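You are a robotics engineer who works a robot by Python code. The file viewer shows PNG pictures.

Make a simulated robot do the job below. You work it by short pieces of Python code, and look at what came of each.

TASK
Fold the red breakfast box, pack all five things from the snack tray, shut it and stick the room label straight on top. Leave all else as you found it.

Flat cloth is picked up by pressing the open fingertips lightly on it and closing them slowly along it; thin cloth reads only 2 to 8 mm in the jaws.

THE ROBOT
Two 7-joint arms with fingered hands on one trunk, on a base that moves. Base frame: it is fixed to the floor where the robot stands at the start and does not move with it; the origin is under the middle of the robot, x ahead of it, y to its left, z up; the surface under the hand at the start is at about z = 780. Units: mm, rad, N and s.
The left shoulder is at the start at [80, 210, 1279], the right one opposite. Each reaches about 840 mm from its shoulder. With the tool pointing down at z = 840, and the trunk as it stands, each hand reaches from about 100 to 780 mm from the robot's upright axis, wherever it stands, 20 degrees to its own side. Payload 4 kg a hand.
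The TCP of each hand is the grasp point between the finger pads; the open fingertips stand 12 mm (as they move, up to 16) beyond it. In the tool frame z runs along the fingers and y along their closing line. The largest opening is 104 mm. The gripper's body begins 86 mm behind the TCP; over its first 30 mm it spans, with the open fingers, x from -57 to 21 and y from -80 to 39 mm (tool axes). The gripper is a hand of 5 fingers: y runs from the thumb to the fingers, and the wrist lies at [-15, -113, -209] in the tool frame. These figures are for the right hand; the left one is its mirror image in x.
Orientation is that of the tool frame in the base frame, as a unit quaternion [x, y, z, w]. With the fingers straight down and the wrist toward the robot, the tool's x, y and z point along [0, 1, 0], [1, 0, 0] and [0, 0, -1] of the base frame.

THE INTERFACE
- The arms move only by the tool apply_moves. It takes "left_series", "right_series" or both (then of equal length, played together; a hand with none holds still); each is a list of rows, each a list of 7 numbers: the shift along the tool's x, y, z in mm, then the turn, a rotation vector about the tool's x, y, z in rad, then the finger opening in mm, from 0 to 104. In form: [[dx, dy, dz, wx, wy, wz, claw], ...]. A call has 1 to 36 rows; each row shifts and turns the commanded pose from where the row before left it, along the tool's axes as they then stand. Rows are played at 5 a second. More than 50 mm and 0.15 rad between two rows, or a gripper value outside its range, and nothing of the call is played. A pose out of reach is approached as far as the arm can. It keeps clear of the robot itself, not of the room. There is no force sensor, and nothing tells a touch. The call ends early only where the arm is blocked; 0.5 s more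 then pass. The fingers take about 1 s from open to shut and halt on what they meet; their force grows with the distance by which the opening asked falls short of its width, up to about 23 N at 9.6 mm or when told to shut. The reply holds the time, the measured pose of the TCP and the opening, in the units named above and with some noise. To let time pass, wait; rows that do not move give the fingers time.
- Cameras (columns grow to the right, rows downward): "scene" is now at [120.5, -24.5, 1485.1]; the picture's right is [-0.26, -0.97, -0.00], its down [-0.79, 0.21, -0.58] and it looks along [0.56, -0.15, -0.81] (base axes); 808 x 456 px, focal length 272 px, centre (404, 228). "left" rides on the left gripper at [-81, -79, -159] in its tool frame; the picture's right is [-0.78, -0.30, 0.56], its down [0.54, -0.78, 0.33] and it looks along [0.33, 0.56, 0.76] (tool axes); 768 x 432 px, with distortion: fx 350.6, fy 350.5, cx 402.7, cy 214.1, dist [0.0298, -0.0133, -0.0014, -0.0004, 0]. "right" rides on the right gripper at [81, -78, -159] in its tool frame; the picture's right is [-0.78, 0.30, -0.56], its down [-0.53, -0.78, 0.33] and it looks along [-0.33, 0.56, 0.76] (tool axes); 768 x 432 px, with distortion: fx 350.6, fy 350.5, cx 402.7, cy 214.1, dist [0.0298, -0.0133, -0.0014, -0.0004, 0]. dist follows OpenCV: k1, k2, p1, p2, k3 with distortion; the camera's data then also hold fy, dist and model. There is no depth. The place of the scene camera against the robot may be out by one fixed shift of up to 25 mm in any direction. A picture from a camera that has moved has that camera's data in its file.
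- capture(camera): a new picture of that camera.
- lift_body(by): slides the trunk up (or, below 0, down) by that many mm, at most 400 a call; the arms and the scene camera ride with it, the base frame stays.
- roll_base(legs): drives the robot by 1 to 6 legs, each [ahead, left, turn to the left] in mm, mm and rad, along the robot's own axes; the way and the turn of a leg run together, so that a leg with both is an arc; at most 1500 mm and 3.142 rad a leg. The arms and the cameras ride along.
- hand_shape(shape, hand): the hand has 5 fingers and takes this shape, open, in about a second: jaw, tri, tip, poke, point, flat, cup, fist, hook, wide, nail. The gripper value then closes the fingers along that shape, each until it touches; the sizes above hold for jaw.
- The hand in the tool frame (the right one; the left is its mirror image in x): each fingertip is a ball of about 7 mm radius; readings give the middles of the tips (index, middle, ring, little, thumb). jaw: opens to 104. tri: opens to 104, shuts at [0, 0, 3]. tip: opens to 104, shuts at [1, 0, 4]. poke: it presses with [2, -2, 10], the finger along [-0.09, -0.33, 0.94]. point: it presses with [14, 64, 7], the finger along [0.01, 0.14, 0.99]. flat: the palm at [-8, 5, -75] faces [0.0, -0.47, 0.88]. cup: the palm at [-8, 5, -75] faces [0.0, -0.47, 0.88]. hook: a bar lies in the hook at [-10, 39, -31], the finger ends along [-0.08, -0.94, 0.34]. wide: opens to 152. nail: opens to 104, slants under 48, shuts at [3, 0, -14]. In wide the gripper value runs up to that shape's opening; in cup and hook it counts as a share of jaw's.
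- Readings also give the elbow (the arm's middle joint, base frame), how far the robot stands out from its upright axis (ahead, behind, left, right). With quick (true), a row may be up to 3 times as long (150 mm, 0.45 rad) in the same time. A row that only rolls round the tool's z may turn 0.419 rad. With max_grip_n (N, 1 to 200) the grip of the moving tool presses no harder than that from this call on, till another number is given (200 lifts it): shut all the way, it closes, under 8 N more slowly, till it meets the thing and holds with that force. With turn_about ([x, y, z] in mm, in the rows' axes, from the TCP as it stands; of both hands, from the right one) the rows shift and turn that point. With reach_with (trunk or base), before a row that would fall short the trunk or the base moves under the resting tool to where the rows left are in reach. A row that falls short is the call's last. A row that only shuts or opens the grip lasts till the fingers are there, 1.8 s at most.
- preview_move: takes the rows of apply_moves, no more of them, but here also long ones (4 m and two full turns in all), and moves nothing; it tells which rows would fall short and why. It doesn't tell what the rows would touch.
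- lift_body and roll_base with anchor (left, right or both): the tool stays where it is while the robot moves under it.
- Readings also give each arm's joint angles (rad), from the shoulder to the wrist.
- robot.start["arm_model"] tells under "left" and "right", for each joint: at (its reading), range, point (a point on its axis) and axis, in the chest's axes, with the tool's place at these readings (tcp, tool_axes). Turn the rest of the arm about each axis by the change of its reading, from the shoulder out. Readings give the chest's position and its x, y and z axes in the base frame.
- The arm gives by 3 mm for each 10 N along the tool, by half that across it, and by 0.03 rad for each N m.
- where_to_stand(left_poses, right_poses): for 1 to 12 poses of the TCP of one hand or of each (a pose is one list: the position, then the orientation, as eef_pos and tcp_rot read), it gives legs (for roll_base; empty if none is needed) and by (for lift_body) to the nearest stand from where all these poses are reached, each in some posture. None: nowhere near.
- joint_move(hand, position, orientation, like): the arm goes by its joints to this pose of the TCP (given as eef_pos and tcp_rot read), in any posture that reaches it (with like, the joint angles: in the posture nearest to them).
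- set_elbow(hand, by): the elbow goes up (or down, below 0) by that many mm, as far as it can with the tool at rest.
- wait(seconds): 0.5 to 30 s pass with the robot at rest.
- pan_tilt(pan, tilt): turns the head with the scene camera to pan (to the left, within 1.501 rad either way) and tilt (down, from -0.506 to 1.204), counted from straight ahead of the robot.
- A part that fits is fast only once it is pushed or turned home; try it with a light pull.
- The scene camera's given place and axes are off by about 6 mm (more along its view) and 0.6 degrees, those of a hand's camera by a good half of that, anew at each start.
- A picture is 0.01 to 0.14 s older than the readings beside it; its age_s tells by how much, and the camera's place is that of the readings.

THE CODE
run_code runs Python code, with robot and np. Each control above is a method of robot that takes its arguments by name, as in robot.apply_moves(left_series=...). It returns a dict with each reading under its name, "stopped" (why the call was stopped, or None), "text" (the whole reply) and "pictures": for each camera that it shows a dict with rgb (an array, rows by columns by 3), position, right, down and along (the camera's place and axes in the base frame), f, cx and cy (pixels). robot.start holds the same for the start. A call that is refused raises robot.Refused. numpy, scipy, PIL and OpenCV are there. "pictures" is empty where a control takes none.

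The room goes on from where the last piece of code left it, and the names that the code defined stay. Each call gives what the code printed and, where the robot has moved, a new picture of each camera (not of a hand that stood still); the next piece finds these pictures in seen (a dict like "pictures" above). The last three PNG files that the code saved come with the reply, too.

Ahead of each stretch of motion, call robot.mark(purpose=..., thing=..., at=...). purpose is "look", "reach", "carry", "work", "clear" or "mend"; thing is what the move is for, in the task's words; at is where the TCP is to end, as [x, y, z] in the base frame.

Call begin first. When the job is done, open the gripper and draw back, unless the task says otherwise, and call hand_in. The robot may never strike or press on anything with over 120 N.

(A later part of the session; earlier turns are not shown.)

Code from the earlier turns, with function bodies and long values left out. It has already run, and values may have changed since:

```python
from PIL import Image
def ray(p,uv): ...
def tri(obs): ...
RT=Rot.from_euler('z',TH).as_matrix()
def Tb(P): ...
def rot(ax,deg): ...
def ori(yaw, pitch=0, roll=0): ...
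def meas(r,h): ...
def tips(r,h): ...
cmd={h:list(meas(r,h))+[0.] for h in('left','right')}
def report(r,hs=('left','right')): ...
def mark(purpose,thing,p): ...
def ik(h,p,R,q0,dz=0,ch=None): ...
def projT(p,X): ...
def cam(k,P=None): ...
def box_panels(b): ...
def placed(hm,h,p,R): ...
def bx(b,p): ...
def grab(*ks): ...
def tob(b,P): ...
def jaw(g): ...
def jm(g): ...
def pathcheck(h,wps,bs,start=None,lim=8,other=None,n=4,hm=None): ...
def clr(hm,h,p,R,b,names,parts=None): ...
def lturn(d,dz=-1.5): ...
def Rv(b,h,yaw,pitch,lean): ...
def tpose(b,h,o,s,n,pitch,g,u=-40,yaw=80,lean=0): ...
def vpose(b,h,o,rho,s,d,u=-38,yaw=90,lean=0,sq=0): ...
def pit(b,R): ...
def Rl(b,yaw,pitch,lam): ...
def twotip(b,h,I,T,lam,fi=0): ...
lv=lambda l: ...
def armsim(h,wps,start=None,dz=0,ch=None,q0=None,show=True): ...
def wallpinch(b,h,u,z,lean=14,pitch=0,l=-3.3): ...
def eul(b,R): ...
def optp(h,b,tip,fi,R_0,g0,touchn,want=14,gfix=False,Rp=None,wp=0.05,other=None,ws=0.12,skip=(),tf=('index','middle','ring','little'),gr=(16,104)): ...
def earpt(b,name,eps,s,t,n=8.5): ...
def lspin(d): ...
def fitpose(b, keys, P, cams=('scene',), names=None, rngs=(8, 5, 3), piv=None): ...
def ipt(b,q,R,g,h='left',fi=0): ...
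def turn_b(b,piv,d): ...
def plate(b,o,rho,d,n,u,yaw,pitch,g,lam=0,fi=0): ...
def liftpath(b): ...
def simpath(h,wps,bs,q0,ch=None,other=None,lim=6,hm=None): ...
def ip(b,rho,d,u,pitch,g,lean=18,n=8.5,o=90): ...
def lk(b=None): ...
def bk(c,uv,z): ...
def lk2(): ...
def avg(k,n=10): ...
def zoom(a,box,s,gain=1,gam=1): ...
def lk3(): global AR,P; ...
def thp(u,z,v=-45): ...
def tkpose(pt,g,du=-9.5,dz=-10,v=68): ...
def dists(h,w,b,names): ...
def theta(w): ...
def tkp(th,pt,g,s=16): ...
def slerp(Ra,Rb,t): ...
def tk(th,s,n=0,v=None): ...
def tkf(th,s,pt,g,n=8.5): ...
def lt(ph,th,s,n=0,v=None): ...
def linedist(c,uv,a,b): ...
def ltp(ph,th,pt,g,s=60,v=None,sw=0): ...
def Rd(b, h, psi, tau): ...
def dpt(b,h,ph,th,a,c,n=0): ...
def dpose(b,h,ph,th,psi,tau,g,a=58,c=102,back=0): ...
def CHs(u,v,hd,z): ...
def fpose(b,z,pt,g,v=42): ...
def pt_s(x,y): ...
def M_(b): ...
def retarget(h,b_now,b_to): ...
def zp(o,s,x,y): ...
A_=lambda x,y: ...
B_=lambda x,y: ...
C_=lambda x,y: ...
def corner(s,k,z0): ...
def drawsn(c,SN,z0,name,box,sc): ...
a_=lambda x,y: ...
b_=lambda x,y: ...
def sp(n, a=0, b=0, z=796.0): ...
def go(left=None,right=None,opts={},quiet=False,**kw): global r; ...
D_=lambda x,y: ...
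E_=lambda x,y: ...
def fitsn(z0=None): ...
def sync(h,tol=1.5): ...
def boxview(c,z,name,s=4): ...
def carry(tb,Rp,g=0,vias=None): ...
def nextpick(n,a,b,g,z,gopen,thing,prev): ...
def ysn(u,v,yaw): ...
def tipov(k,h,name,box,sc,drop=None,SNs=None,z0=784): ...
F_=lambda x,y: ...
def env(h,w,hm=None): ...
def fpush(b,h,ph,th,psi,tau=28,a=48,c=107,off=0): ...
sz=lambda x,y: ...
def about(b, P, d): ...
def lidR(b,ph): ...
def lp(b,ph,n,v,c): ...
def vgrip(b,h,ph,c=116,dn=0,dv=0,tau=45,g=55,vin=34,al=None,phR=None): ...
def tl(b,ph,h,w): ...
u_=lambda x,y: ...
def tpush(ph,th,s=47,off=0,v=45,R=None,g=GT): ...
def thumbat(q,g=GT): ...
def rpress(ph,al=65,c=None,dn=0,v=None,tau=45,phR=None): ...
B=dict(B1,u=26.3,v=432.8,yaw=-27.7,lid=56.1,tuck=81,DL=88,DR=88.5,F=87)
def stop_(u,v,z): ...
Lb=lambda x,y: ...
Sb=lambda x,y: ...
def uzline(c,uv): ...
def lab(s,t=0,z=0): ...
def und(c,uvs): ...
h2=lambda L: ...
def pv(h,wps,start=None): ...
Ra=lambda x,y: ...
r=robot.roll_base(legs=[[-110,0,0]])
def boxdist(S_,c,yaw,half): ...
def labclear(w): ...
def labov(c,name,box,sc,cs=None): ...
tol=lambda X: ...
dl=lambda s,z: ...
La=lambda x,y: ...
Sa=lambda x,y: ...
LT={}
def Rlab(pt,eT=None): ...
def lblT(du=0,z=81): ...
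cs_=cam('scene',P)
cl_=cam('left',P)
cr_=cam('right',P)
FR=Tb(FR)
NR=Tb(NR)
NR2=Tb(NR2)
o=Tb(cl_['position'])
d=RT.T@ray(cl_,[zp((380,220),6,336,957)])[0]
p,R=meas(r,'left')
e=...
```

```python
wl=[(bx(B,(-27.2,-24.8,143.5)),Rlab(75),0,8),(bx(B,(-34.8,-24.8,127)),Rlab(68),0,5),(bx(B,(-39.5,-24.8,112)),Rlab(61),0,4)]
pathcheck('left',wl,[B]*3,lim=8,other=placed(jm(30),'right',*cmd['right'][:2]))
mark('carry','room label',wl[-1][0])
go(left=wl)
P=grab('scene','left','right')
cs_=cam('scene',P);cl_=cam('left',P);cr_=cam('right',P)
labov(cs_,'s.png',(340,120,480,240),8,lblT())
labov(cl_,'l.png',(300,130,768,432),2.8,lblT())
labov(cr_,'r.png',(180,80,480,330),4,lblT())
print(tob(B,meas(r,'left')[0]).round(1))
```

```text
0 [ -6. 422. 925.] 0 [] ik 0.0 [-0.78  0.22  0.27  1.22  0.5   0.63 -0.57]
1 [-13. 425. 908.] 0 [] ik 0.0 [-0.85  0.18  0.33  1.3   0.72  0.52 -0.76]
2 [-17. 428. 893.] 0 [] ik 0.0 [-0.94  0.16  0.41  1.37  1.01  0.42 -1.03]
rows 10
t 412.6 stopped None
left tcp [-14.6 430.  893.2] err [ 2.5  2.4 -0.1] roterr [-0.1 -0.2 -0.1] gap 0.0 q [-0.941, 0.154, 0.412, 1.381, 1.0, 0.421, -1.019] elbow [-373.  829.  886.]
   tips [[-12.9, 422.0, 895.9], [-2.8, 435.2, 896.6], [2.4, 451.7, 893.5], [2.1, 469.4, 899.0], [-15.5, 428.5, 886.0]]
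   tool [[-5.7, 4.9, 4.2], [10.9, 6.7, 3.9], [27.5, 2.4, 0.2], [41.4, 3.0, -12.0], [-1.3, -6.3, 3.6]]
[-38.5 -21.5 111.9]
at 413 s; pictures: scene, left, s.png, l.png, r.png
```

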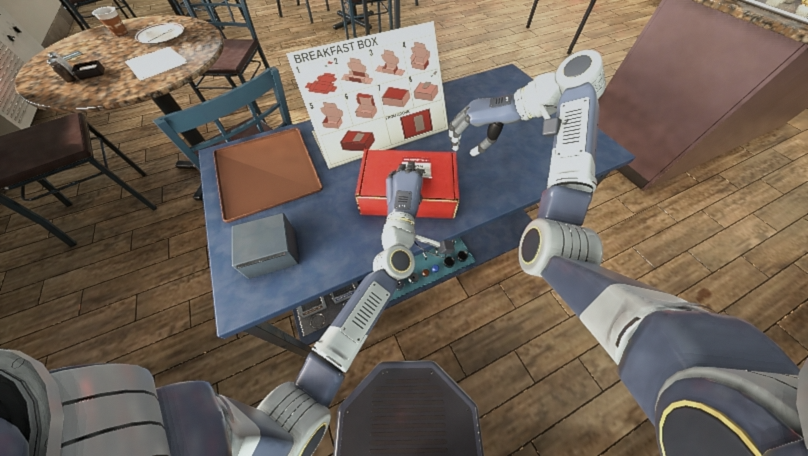

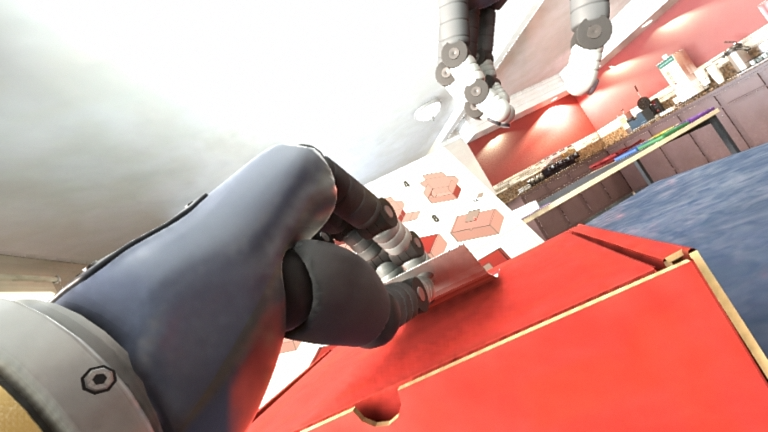

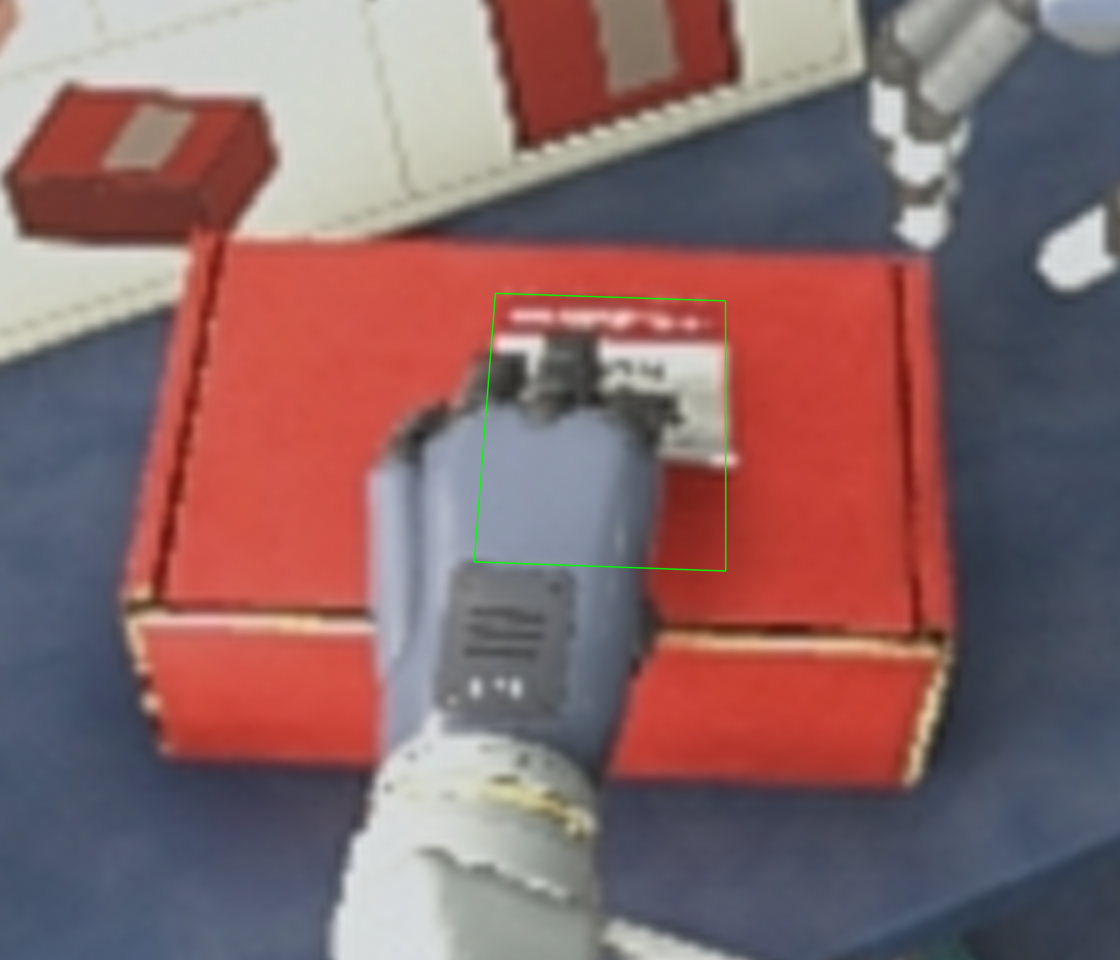

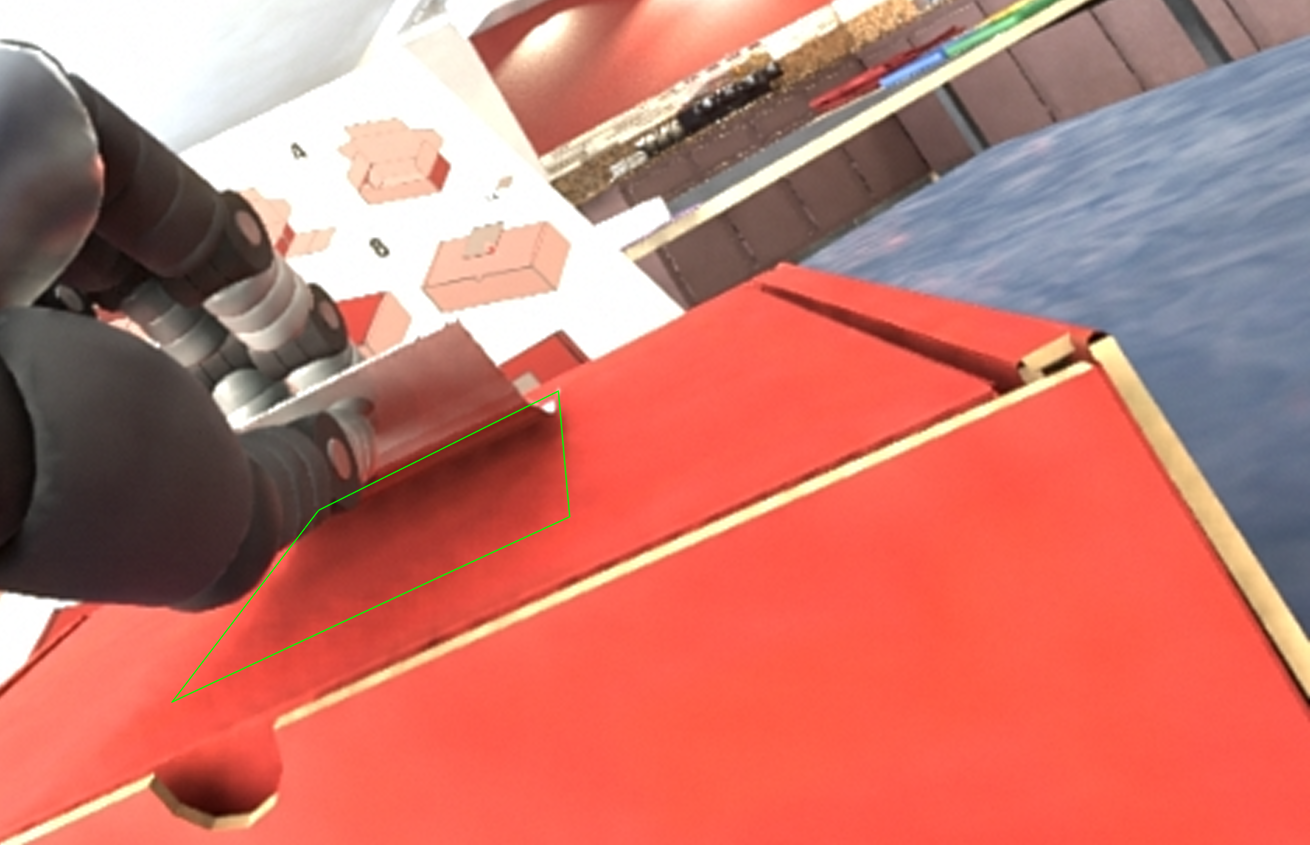

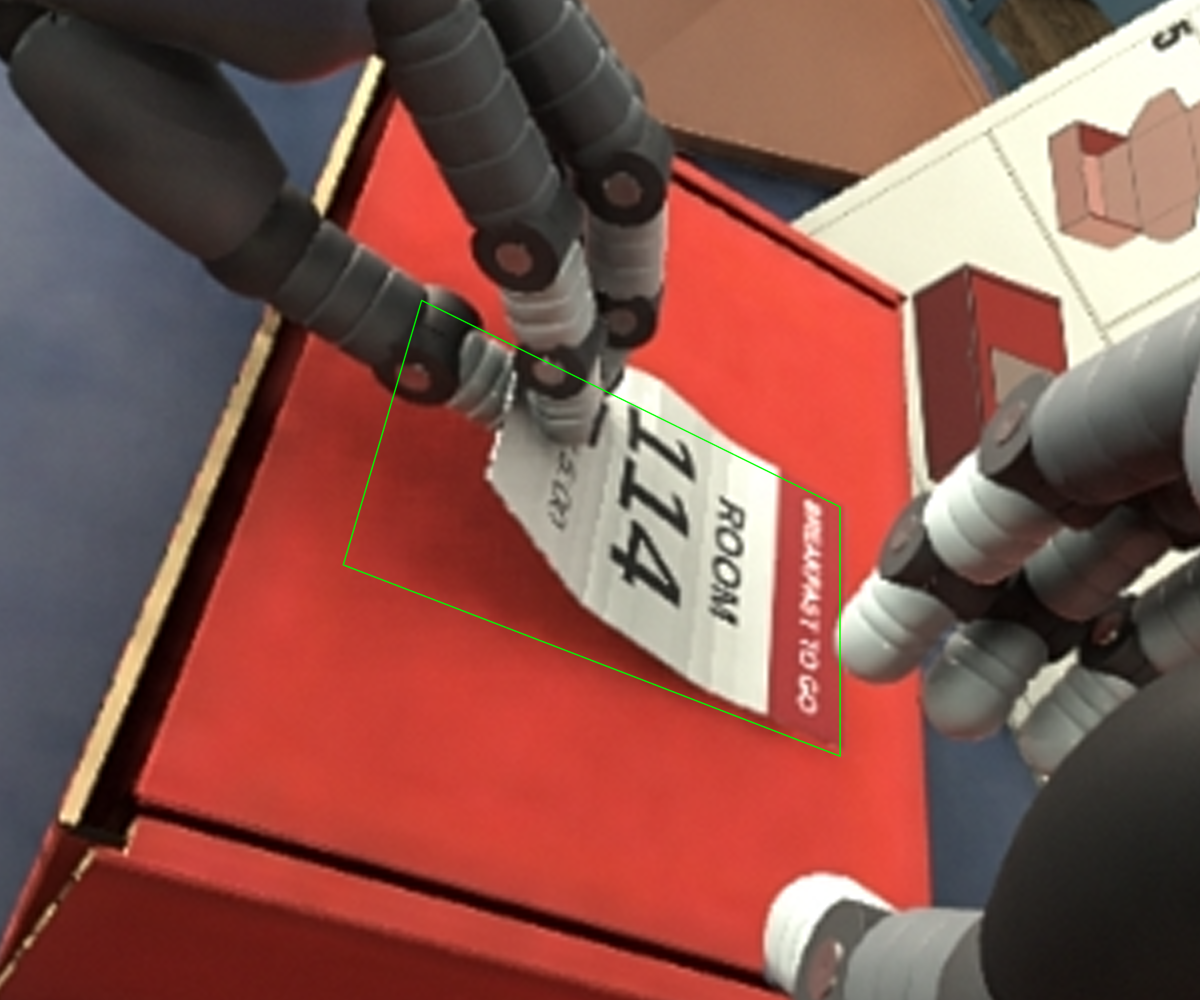

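```python
def q_(x,y,z=81): return tob(B,bk(cr_,zp((180,80),4,x,y),781.3+z)).round(1)
a,b=q_(780,469),q_(766,713);print(a,b,np.degrees(np.arctan2(a[0]-b[0],a[1]-b[1])))
a,b=q_(903,305),q_(931,895);print('back edge',a,b,np.degrees(np.arctan2(a[0]-b[0],a[1]-b[1])))
a,b=q_(138,800,79),q_(765,975,80.5);print('right edge',a,b,np.degrees(np.arctan2(b[1]-a[1],b[0]-a[0])))
a,b=q_(138,800,79),q_(400,100,79);print('front edge',a,b,np.degrees(np.arctan2(b[0]-a[0],b[1]-a[1])))
print(q_(838,748),q_(700,682))
NR2,e=tri([(cl_,zp((300,130),2.8,457,323)),(cr_,zp((180,80),4,487,480))]);print(tob(B,Tb(NR2)).round(1),e)
Rp=ori(B['yaw']+70,3)
tp=jaw(30);print((tp@ (rot('z',-B['yaw'])@Rp).T).round(1))
wr=[(bx(B,(36,-35,125)),Rp,30),(bx(B,(40,-19,100)),Rp,30),(bx(B,(40,-19,91)),Rp,30)]
pathcheck('right',wr,[B]*3,lim=8,other=placed(jm(0),'left',*cmd['left'][:2]))
```

```text
[41.6 23.  81. ] [ 40.2 -54.   81. ] 1.041626676009973
back edge [ 86.7 121.6  81. ] [ 86.9 -85.4  81. ] -0.055358223849615494
right edge [ -76.  -114.4   79. ] [  42.8 -115.    80.5] -0.2893701634405963
front edge [ -76.  -114.4   79. ] [-74.9  86.6  79. ] 0.31355586207820174
[ 60.5 -55.9  81. ] [ 22.6 -52.7  81. ]
[-44.7 -55.5 116. ] [0.3396979349978507, 0.3396979349976288]
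[[  1.9  22.9  -2.6]
 [ 17.9  17.1  -2.8]
 [ 33.5  12.3   1.2]
 [ 47.5   7.   15.2]
 [ -7.8 -21.4  -3.9]]
0 [ 44. 383. 906.] 30 [] ik 0.0 [-0.09  1.08  0.02  0.71  0.59 -1.44 -1.06]
1 [ 56. 395. 881.] 30 ['thumb/lid 5'] ik 0.0 [-0.12  1.08  0.02  0.62  0.59 -1.35 -1.09]
    2 0.25 ['thumb/lid 3']
    2 0.5 ['thumb/lid 1']
    2 0.75 ['ring/B 7', 'thumb/lid -1']
2 [ 56. 395. 872.] 30 ['ring/B 5', 'thumb/lid -4'] ik 0.0 [-0.12  1.07  0.02  0.6   0.6  -1.33 -1.1 ]
at 413 s; pictures: none, as the robot has not moved
```

```python
Rp=ori(B['yaw']+70,0.5)
wr=[(bx(B,(28,-45,128)),Rp,30,22),(bx(B,(37,-17,101)),Rp,30,14),(bx(B,(37,-17,89.5)),Rp,30,4)]
pathcheck('right',wr,[B]*3,lim=8,other=placed(jm(0),'left',*cmd['left'][:2]))
mark('work','room label',wr[-1][0])
go(right=wr)
def lv():
    global P,cs_,cl_,cr_
    P=grab('scene','left','right')
    cs_=cam('scene',P);cl_=cam('left',P);cr_=cam('right',P)
    labov(cs_,'s.png',(340,120,480,240),8,lblT())
    labov(cl_,'l.png',(300,130,768,432),2.8,lblT())
    labov(cr_,'r.png',(180,80,560,380),3.2,lblT())
lv()
print(tob(B,meas(r,'right')[0]).round(1),tob(B,tips(r,'right')).round(1))
```

```text
0 [ 33. 378. 909.] 30 [] ik 0.0 [-0.08  1.06  0.    0.76  0.57 -1.49 -1.03]
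1 [ 54. 398. 882.] 30 ['middle/lid 7'] ik 0.0 [-0.13  1.09 -0.    0.61  0.57 -1.36 -1.06]
    2 0.25 ['middle/lid 4']
    2 0.5 ['middle/lid 1']
    2 0.75 ['ring/B 8', 'middle/lid -2']
2 [ 54. 398. 871.] 30 ['ring/B 6', 'middle/lid -4'] ik 0.0 [-0.13  1.08 -0.    0.59  0.57 -1.34 -1.07]
rows 11
t 414.9 stopped None
right tcp [ 54.3 398.8 875.6] err [0.4 0.8 4.8] roterr [ 0.  -0.1 -0.3] gap 30.8 q [-0.134, 1.079, 0.0, 0.616, 0.564, -1.351, -1.054] elbow [-308.  402. 1028.]
   tips [[67.5, 418.4, 871.4], [78.2, 405.8, 871.6], [90.3, 392.6, 874.8], [101.8, 383.3, 888.3], [36.6, 383.4, 872.9]]
   tool [[6.0, 22.8, 4.4], [-10.5, 22.5, 4.2], [-28.4, 22.9, 1.0], [-43.0, 25.6, -12.4], [0.1, -23.5, 2.5]]
[ 37.  -16.1  94.3] [[ 39.3   7.4  90.1]
 [ 54.7   1.4  90.3]
 [ 71.6  -4.5  93.5]
 [ 86.2  -7.1 107. ]
 [ 28.8 -38.1  91.6]]
at 415 s; pictures: scene, right, s.png, l.png, r.png
```

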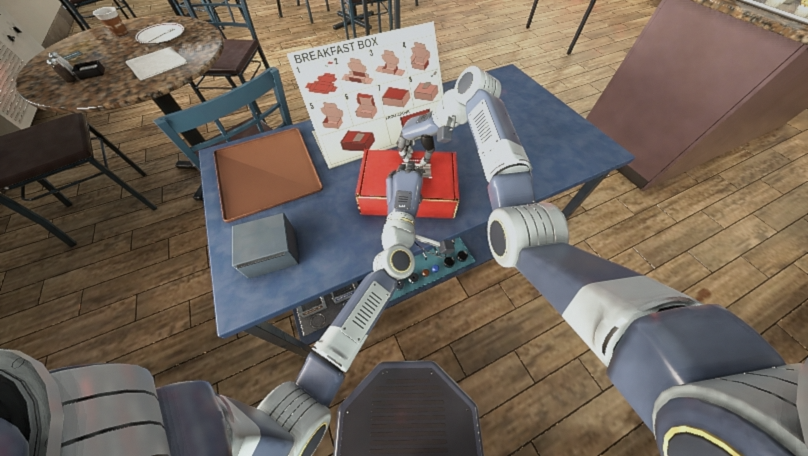

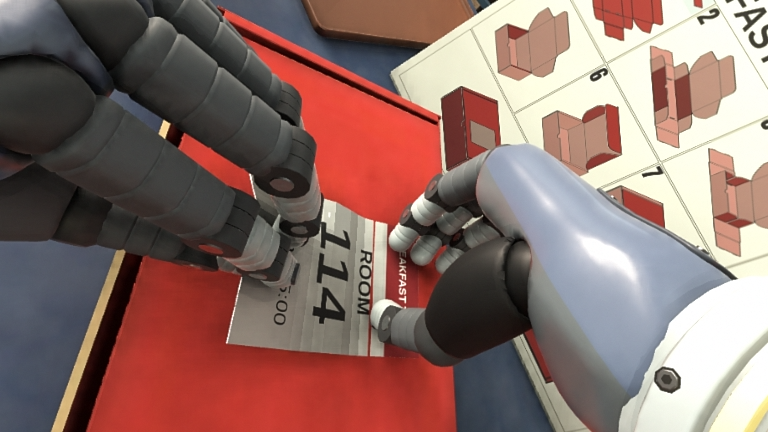

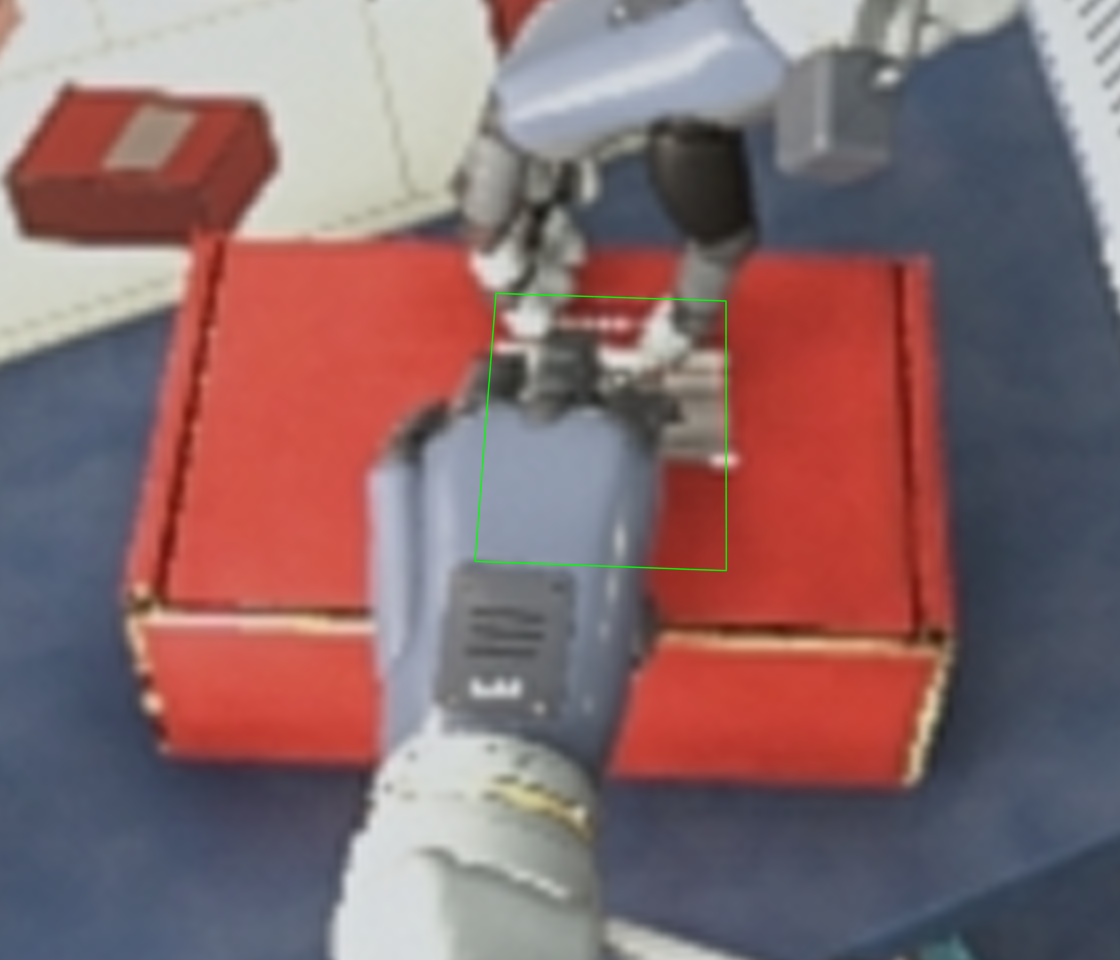

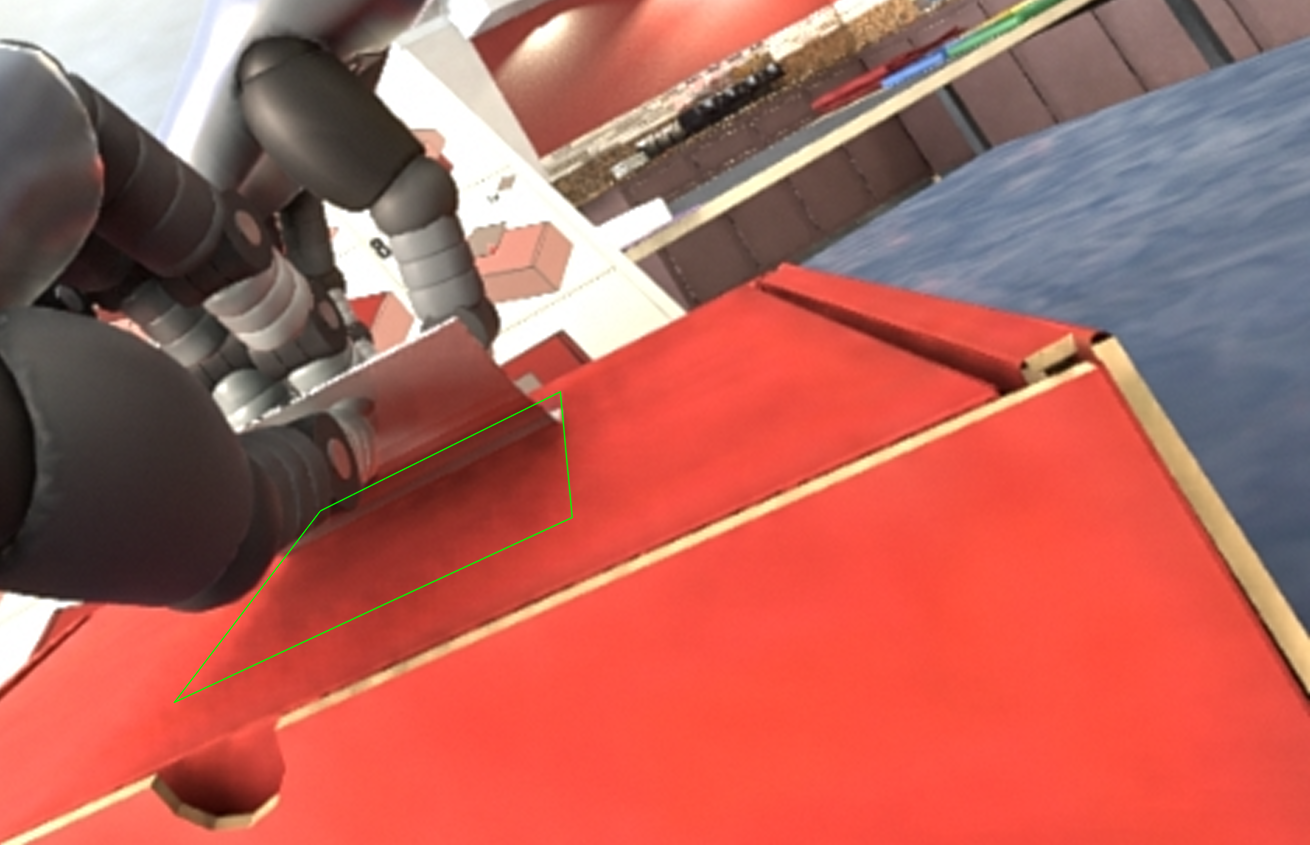

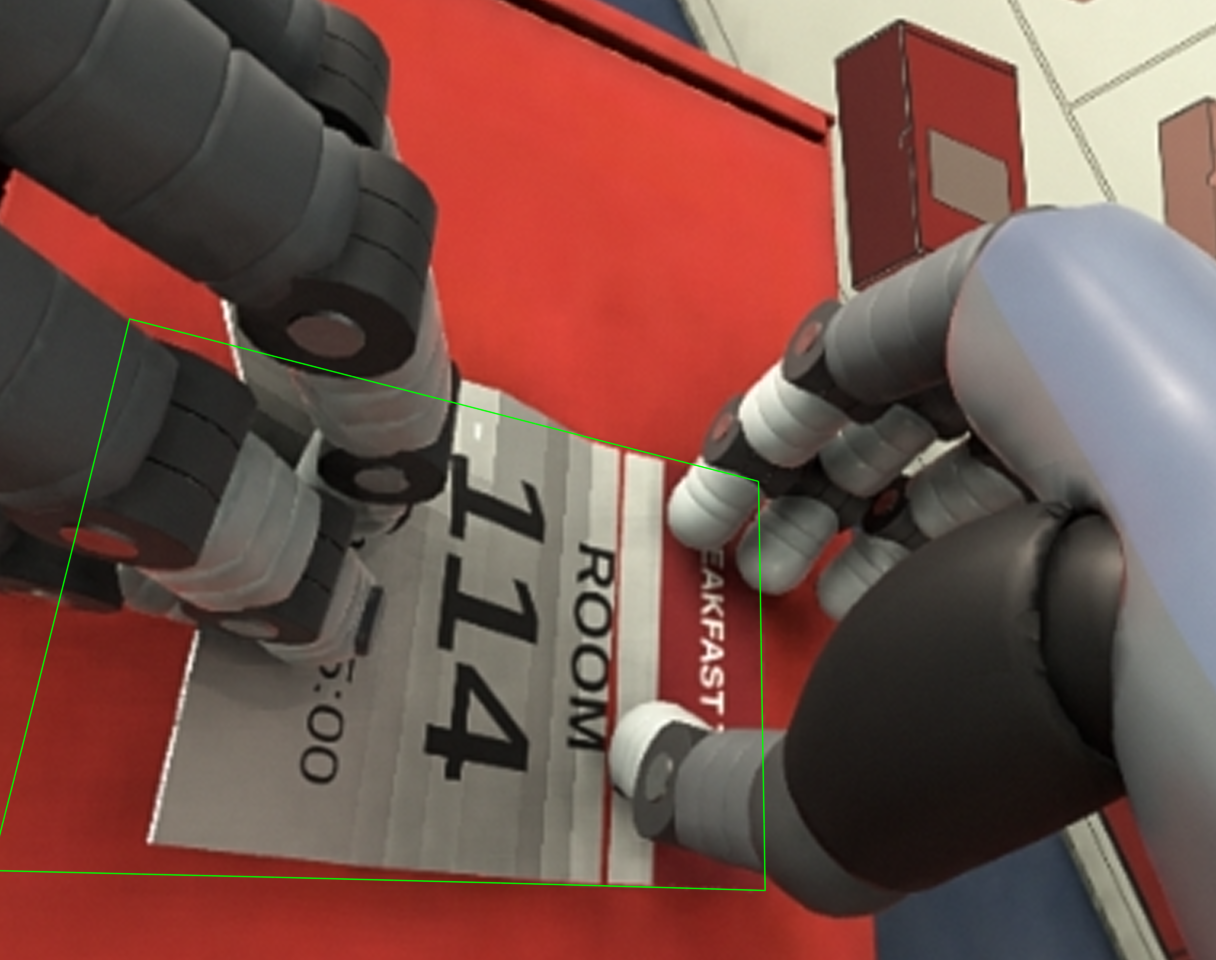

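```python
pl,Rl=cmd['left'][:2]
oth=placed(jm(30),'right',*cmd['right'][:2])
oth2=placed(jm(30),'right',bx(B,(-58,-17,93)),Rp)
for yw in (-15,-30,-45):
    for pt in (25,35,45):
        R_=ori(B['yaw']+yw,pt)
        w=(bx(B,(-45,78,96)),R_,14)
        q,e,el=ik('left',w[0],w[1],np.array(r['left_joint angles']))
        S_=placed(jm(14),'left',w[0],w[1]);D=np.linalg.norm(S_[:,None,:3]-oth2[None,:,:3],axis=2)-S_[:,3,None]-oth2[None,:,3]
        print(yw,pt,round(e,1),np.round(q,2),dists('left',w,B,['lid','F']),'other',D.min().round(),env('left',w))
print(robot.start['arm_model']['left'])
```

```text
-15 25 0.0 [-0.75  0.32  0.69  1.67  0.14 -0.89 -0.38] {'lid': ('thumb5', np.float64(-4.7)), 'F': ('thumb3', np.float64(13.2))} other 24.0 [175, 135]
-15 35 0.0 [-0.81  0.19  0.72  1.68  0.3  -0.62 -0.44] {'lid': ('thumb5', np.float64(-6.7)), 'F': ('thumb3', np.float64(9.2))} other 24.0 [178, 99]
-15 45 0.0 [-0.79  0.08  0.66  1.63  0.59 -0.33 -0.64] {'lid': ('thumb5', np.float64(-8.4)), 'F': ('thumb2', np.float64(2.9))} other 24.0 [181, 66]
-30 25 0.0 [-0.46  0.36  0.53  1.6   0.5  -1.05 -0.75] {'lid': ('thumb5', np.float64(-4.7)), 'F': ('thumb3', np.float64(14.8))} other 19.0 [170, 120]
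-30 35 0.0 [-0.48  0.26  0.56  1.59  0.76 -0.87 -0.92] {'lid': ('thumb5', np.float64(-6.7)), 'F': ('thumb2', np.float64(10.2))} other 20.0 [172, 80]
-30 45 0.0 [-0.5   0.17  0.59  1.55  1.11 -0.72 -1.22] {'lid': ('thumb5', np.float64(-8.4)), 'F': ('thumb2', np.float64(4.2))} other 21.0 [174, 40]
-45 25 0.0 [-0.24  0.46  0.4   1.45  0.72 -1.26 -1.02] {'lid': ('thumb5', np.float64(-4.7)), 'F': ('thumb3', np.float64(17.7))} other 14.0 [168, 112]
-45 35 0.0 [-0.25  0.38  0.45  1.44  0.95 -1.16 -1.19] {'lid': ('thumb5', np.float64(-6.7)), 'F': ('thumb2', np.float64(12.9))} other 16.0 [170, 73]
-45 45 0.0 [-0.26  0.33  0.51  1.38  1.21 -1.11 -1.4 ] {'lid': ('thumb5', np.float64(-8.4)), 'F': ('thenar3', np.float64(5.5))} other 19.0 [171, 32]
{'at': [0.76794, 0.67282, -0.307, 1.62857, 0.46461, -1.64707, -0.27943], 'range': [[-1.8675, 1.8675], [-1.15192, 2.16421], [-2.56563, 2.56563], [0.03491, 2.56563], [-2.86234, 2.86234], [-2.00713, 2.00713], [-3.00197, 3.00197]], 'point': [[77.5, 210.9, 70.1], [77.7, 210.8, 0.1], [118.1, 249.7, -70.2], [197.7, 334.5, -246.3], [256.7, 352.0, -170.0], [403.2, 408.2, -39.5], [445.5, 408.1, -95.3]], 'axis': [[-0.0018, 0.0007, 1.0], [0.6946, -0.7194, 0.0017], [-0.4497, -0.4324, 0.7815], [0.4925, -0.85, -0.1868], [-0.7178, -0.2754, -0.6394], [0.2198, -0.9611, 0.1672], [-0.6039, 0.0005, 0.797]], 'slides': [False, False, False, False, False, False, False], 'tcp': [517.2, 393.0, -248.4], 'tool_axes': [[0.0, 1.0, -0.0007], [1.0, 0.0, 0.0027], [0.0027, -0.0007, -1.0]]}
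at 415 s; pictures: none, as the robot has not moved
```

```python
pl,Rl=cmd['left'][:2];zt=Rl[:,2]
wl=[(pl+np.array([0,0,1.5]),Rl,14,5,2),(pl-zt*30+np.array([0,0,1.5]),Rl,14,10),(bx(B,(-105,10,158)),Rlab(60),30,25),(bx(B,(-140,70,200)),ori(B['yaw']-18,58),40,30)]
pathcheck('left',wl,[B]*4,lim=8,other=placed(jm(30),'right',*cmd['right'][:2]))
print([env('left',w) for w in wl]);pv('left',wl)
```

```text
0 [-17. 428. 895.] 14 ['thumb/lid 7'] ik 0.0 [-0.94  0.16  0.42  1.37  1.01  0.42 -1.03]
1 [-38. 444. 909.] 14 [] ik 0.0 [-1.    0.08  0.41  1.5   1.2   0.45 -1.21]
2 [-58. 489. 939.] 30 [] ik 0.0 [-1.   -0.09  0.37  1.76  1.53  0.47 -1.49]
3 [-60. 559. 981.] 40 [] ik 0.0 [-1.5  -0.52  0.93  2.06  2.15  0.33 -1.78]
[[233, 164], [258, 166], [285, 159], [299, 130]]
every row is in reach
left fingertips at the last pose, as now bent (base frame): [[614.0, -79.0, 983.0], [630.0, -73.0, 984.0], [643.0, -62.0, 984.0], [652.0, -47.0, 990.0], [616.0, -71.0, 974.0]]
at 415 s; pictures: scene
```

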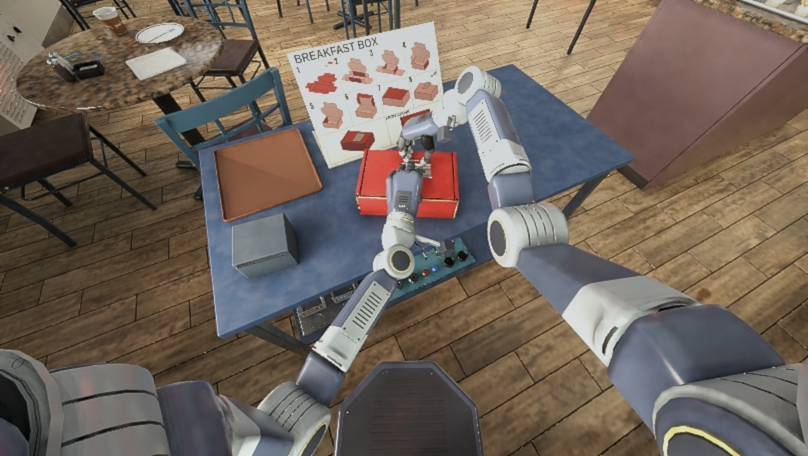

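```python
wl[3]=(bx(B,(-135,75,195)),ori(B['yaw']-35,52),60,30)
wl[2]=(bx(B,(-100,5,155)),ori(B['yaw']-17,57),30,25)
pathcheck('left',wl,[B]*4,lim=8,other=placed(jm(30),'right',*cmd['right'][:2]));print([env('left',w) for w in wl])
mark('clear','room label',wl[3][0])
go(left=wl[:2])
lv()
```

```text
0 [-17. 428. 895.] 14 ['thumb/lid 7'] ik 0.0 [-0.94  0.16  0.42  1.37  1.01  0.42 -1.03]
1 [-38. 444. 909.] 14 [] ik 0.0 [-1.    0.08  0.41  1.5   1.2   0.45 -1.21]
2 [-56. 483. 936.] 30 [] ik 0.1 [-1.22 -0.1   0.71  1.8   2.06  0.19 -2.02]
3 [-54. 561. 976.] 60 [] ik 0.0 [-1.04 -0.1   1.07  1.99  1.22 -0.75 -1.  ]
[[233, 164], [258, 166], [280, 130], [284, 111]]
rows 5
t 418.0 stopped None
left tcp [-38.6 445.9 909.5] err [-0.5  2.4  0.4] roterr [ 0.1  0.1 -0.1] gap 14.8 q [-1.018, 0.075, 0.424, 1.513, 1.218, 0.447, -1.22] elbow [-374.  853.  887.]
   tips [[-33.9, 435.0, 920.0], [-22.7, 449.2, 918.8], [-17.5, 465.0, 920.1], [-15.2, 482.8, 927.5], [-43.3, 447.4, 894.3]]
   tool [[-6.8, 13.7, 4.0], [11.3, 14.1, 4.9], [27.1, 13.7, -0.5], [42.4, 17.0, -11.9], [-0.6, -15.7, 3.2]]
at 418 s; pictures: scene, left, s.png, l.png, r.png
```

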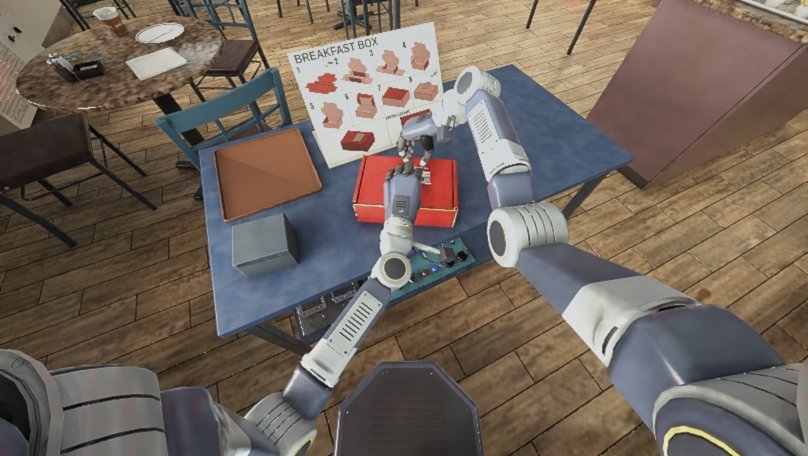

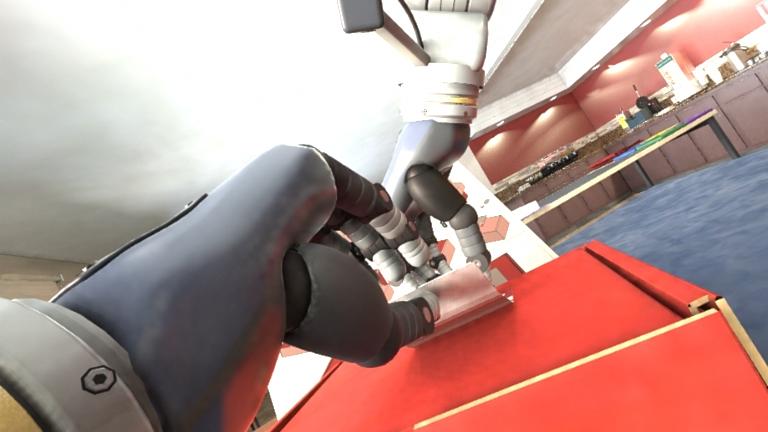

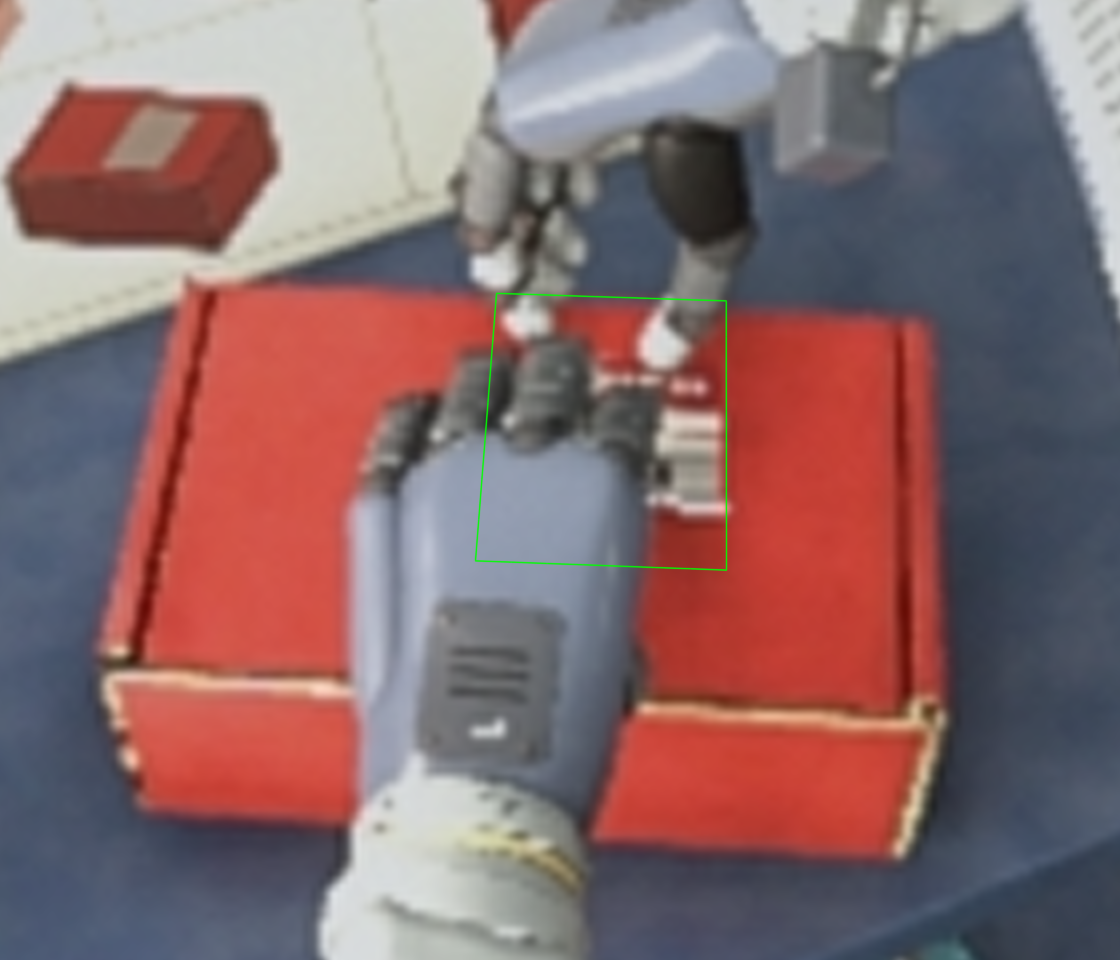

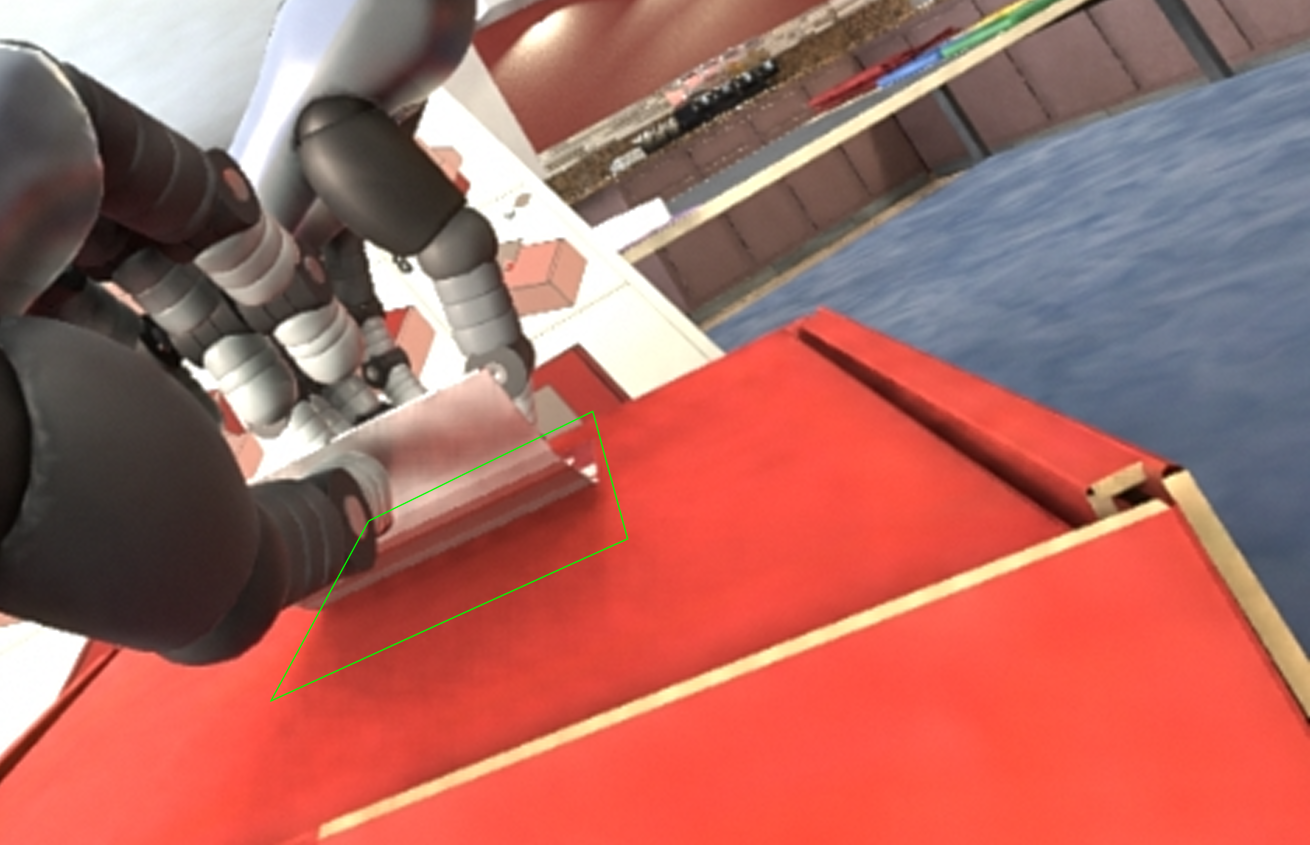

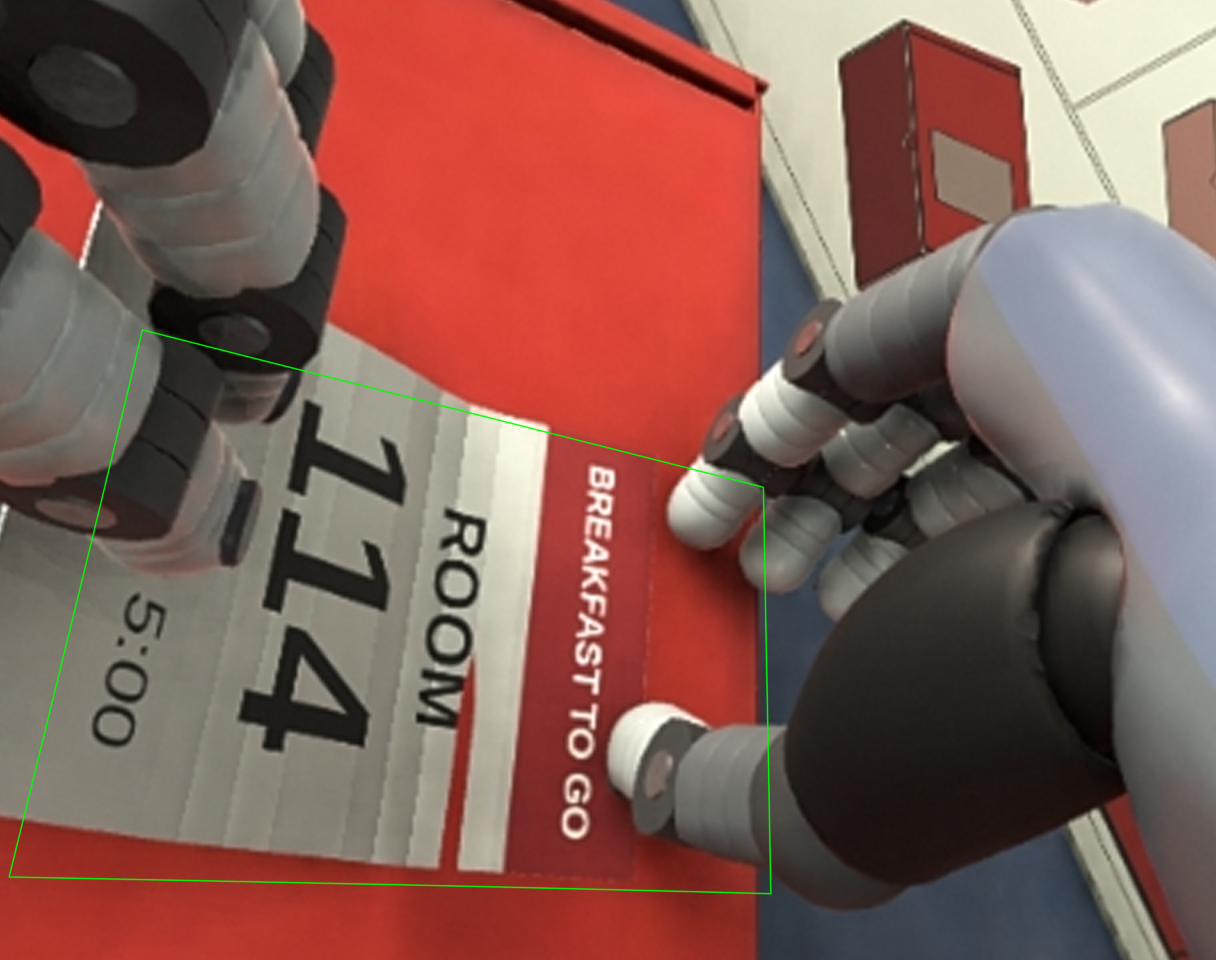

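```python
report(r)
Image.fromarray(zoom(cl_['rgb'],(360,220,540,360),7)).save('l.png')
Image.fromarray(zoom(cr_['rgb'],(0,0,768,432),1.8)).save('r.png')
Image.fromarray(zoom(cs_['rgb'],(340,135,480,240),9)).save('s.png')
print(tob(B,tips(r,'left')).round(1),tob(B,tips(r,'right')).round(1))
```

```text
t 418.0 stopped None
left tcp [-38.6 445.9 909.5] err [-0.5  2.4  0.4] roterr [ 0.1  0.1 -0.1] gap 14.8 q [-1.018, 0.075, 0.424, 1.513, 1.218, 0.447, -1.22] elbow [-374.  853.  887.]
   tips [[-33.9, 435.0, 920.0], [-22.7, 449.2, 918.8], [-17.5, 465.0, 920.1], [-15.2, 482.8, 927.5], [-43.3, 447.4, 894.3]]
   tool [[-6.8, 13.7, 4.0], [11.3, 14.1, 4.9], [27.1, 13.7, -0.5], [42.4, 17.0, -11.9], [-0.6, -15.7, 3.2]]
right tcp [ 53.6 399.8 875.5] err [-0.3  1.8  4.7] roterr [ 0.1  0.2 -0.4] gap 28.9 q [-0.136, 1.08, -0.002, 0.614, 0.562, -1.353, -1.051] elbow [-306.  402. 1026.]
   tips [[66.8, 419.4, 871.3], [77.5, 406.8, 871.4], [89.6, 393.6, 874.6], [101.2, 384.3, 888.0], [35.9, 384.4, 872.8]]
   tool [[6.0, 22.8, 4.4], [-10.5, 22.5, 4.2], [-28.4, 22.9, 1.0], [-43.0, 25.6, -12.4], [0.1, -23.5, 2.5]]
[[-57.8 -26.2 138.7]
 [-54.7  -8.4 137.5]
 [-57.7   8.  138.8]
 [-64.1  24.7 146.2]
 [-72.  -19.9 113. ]] [[ 38.2   7.9  90. ]
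 [ 53.6   1.9  90.1]
 [ 70.5  -4.   93.3]
 [ 85.1  -6.6 106.7]
 [ 27.6 -37.5  91.5]]
at 418 s; pictures: l.png, r.png, s.png
```

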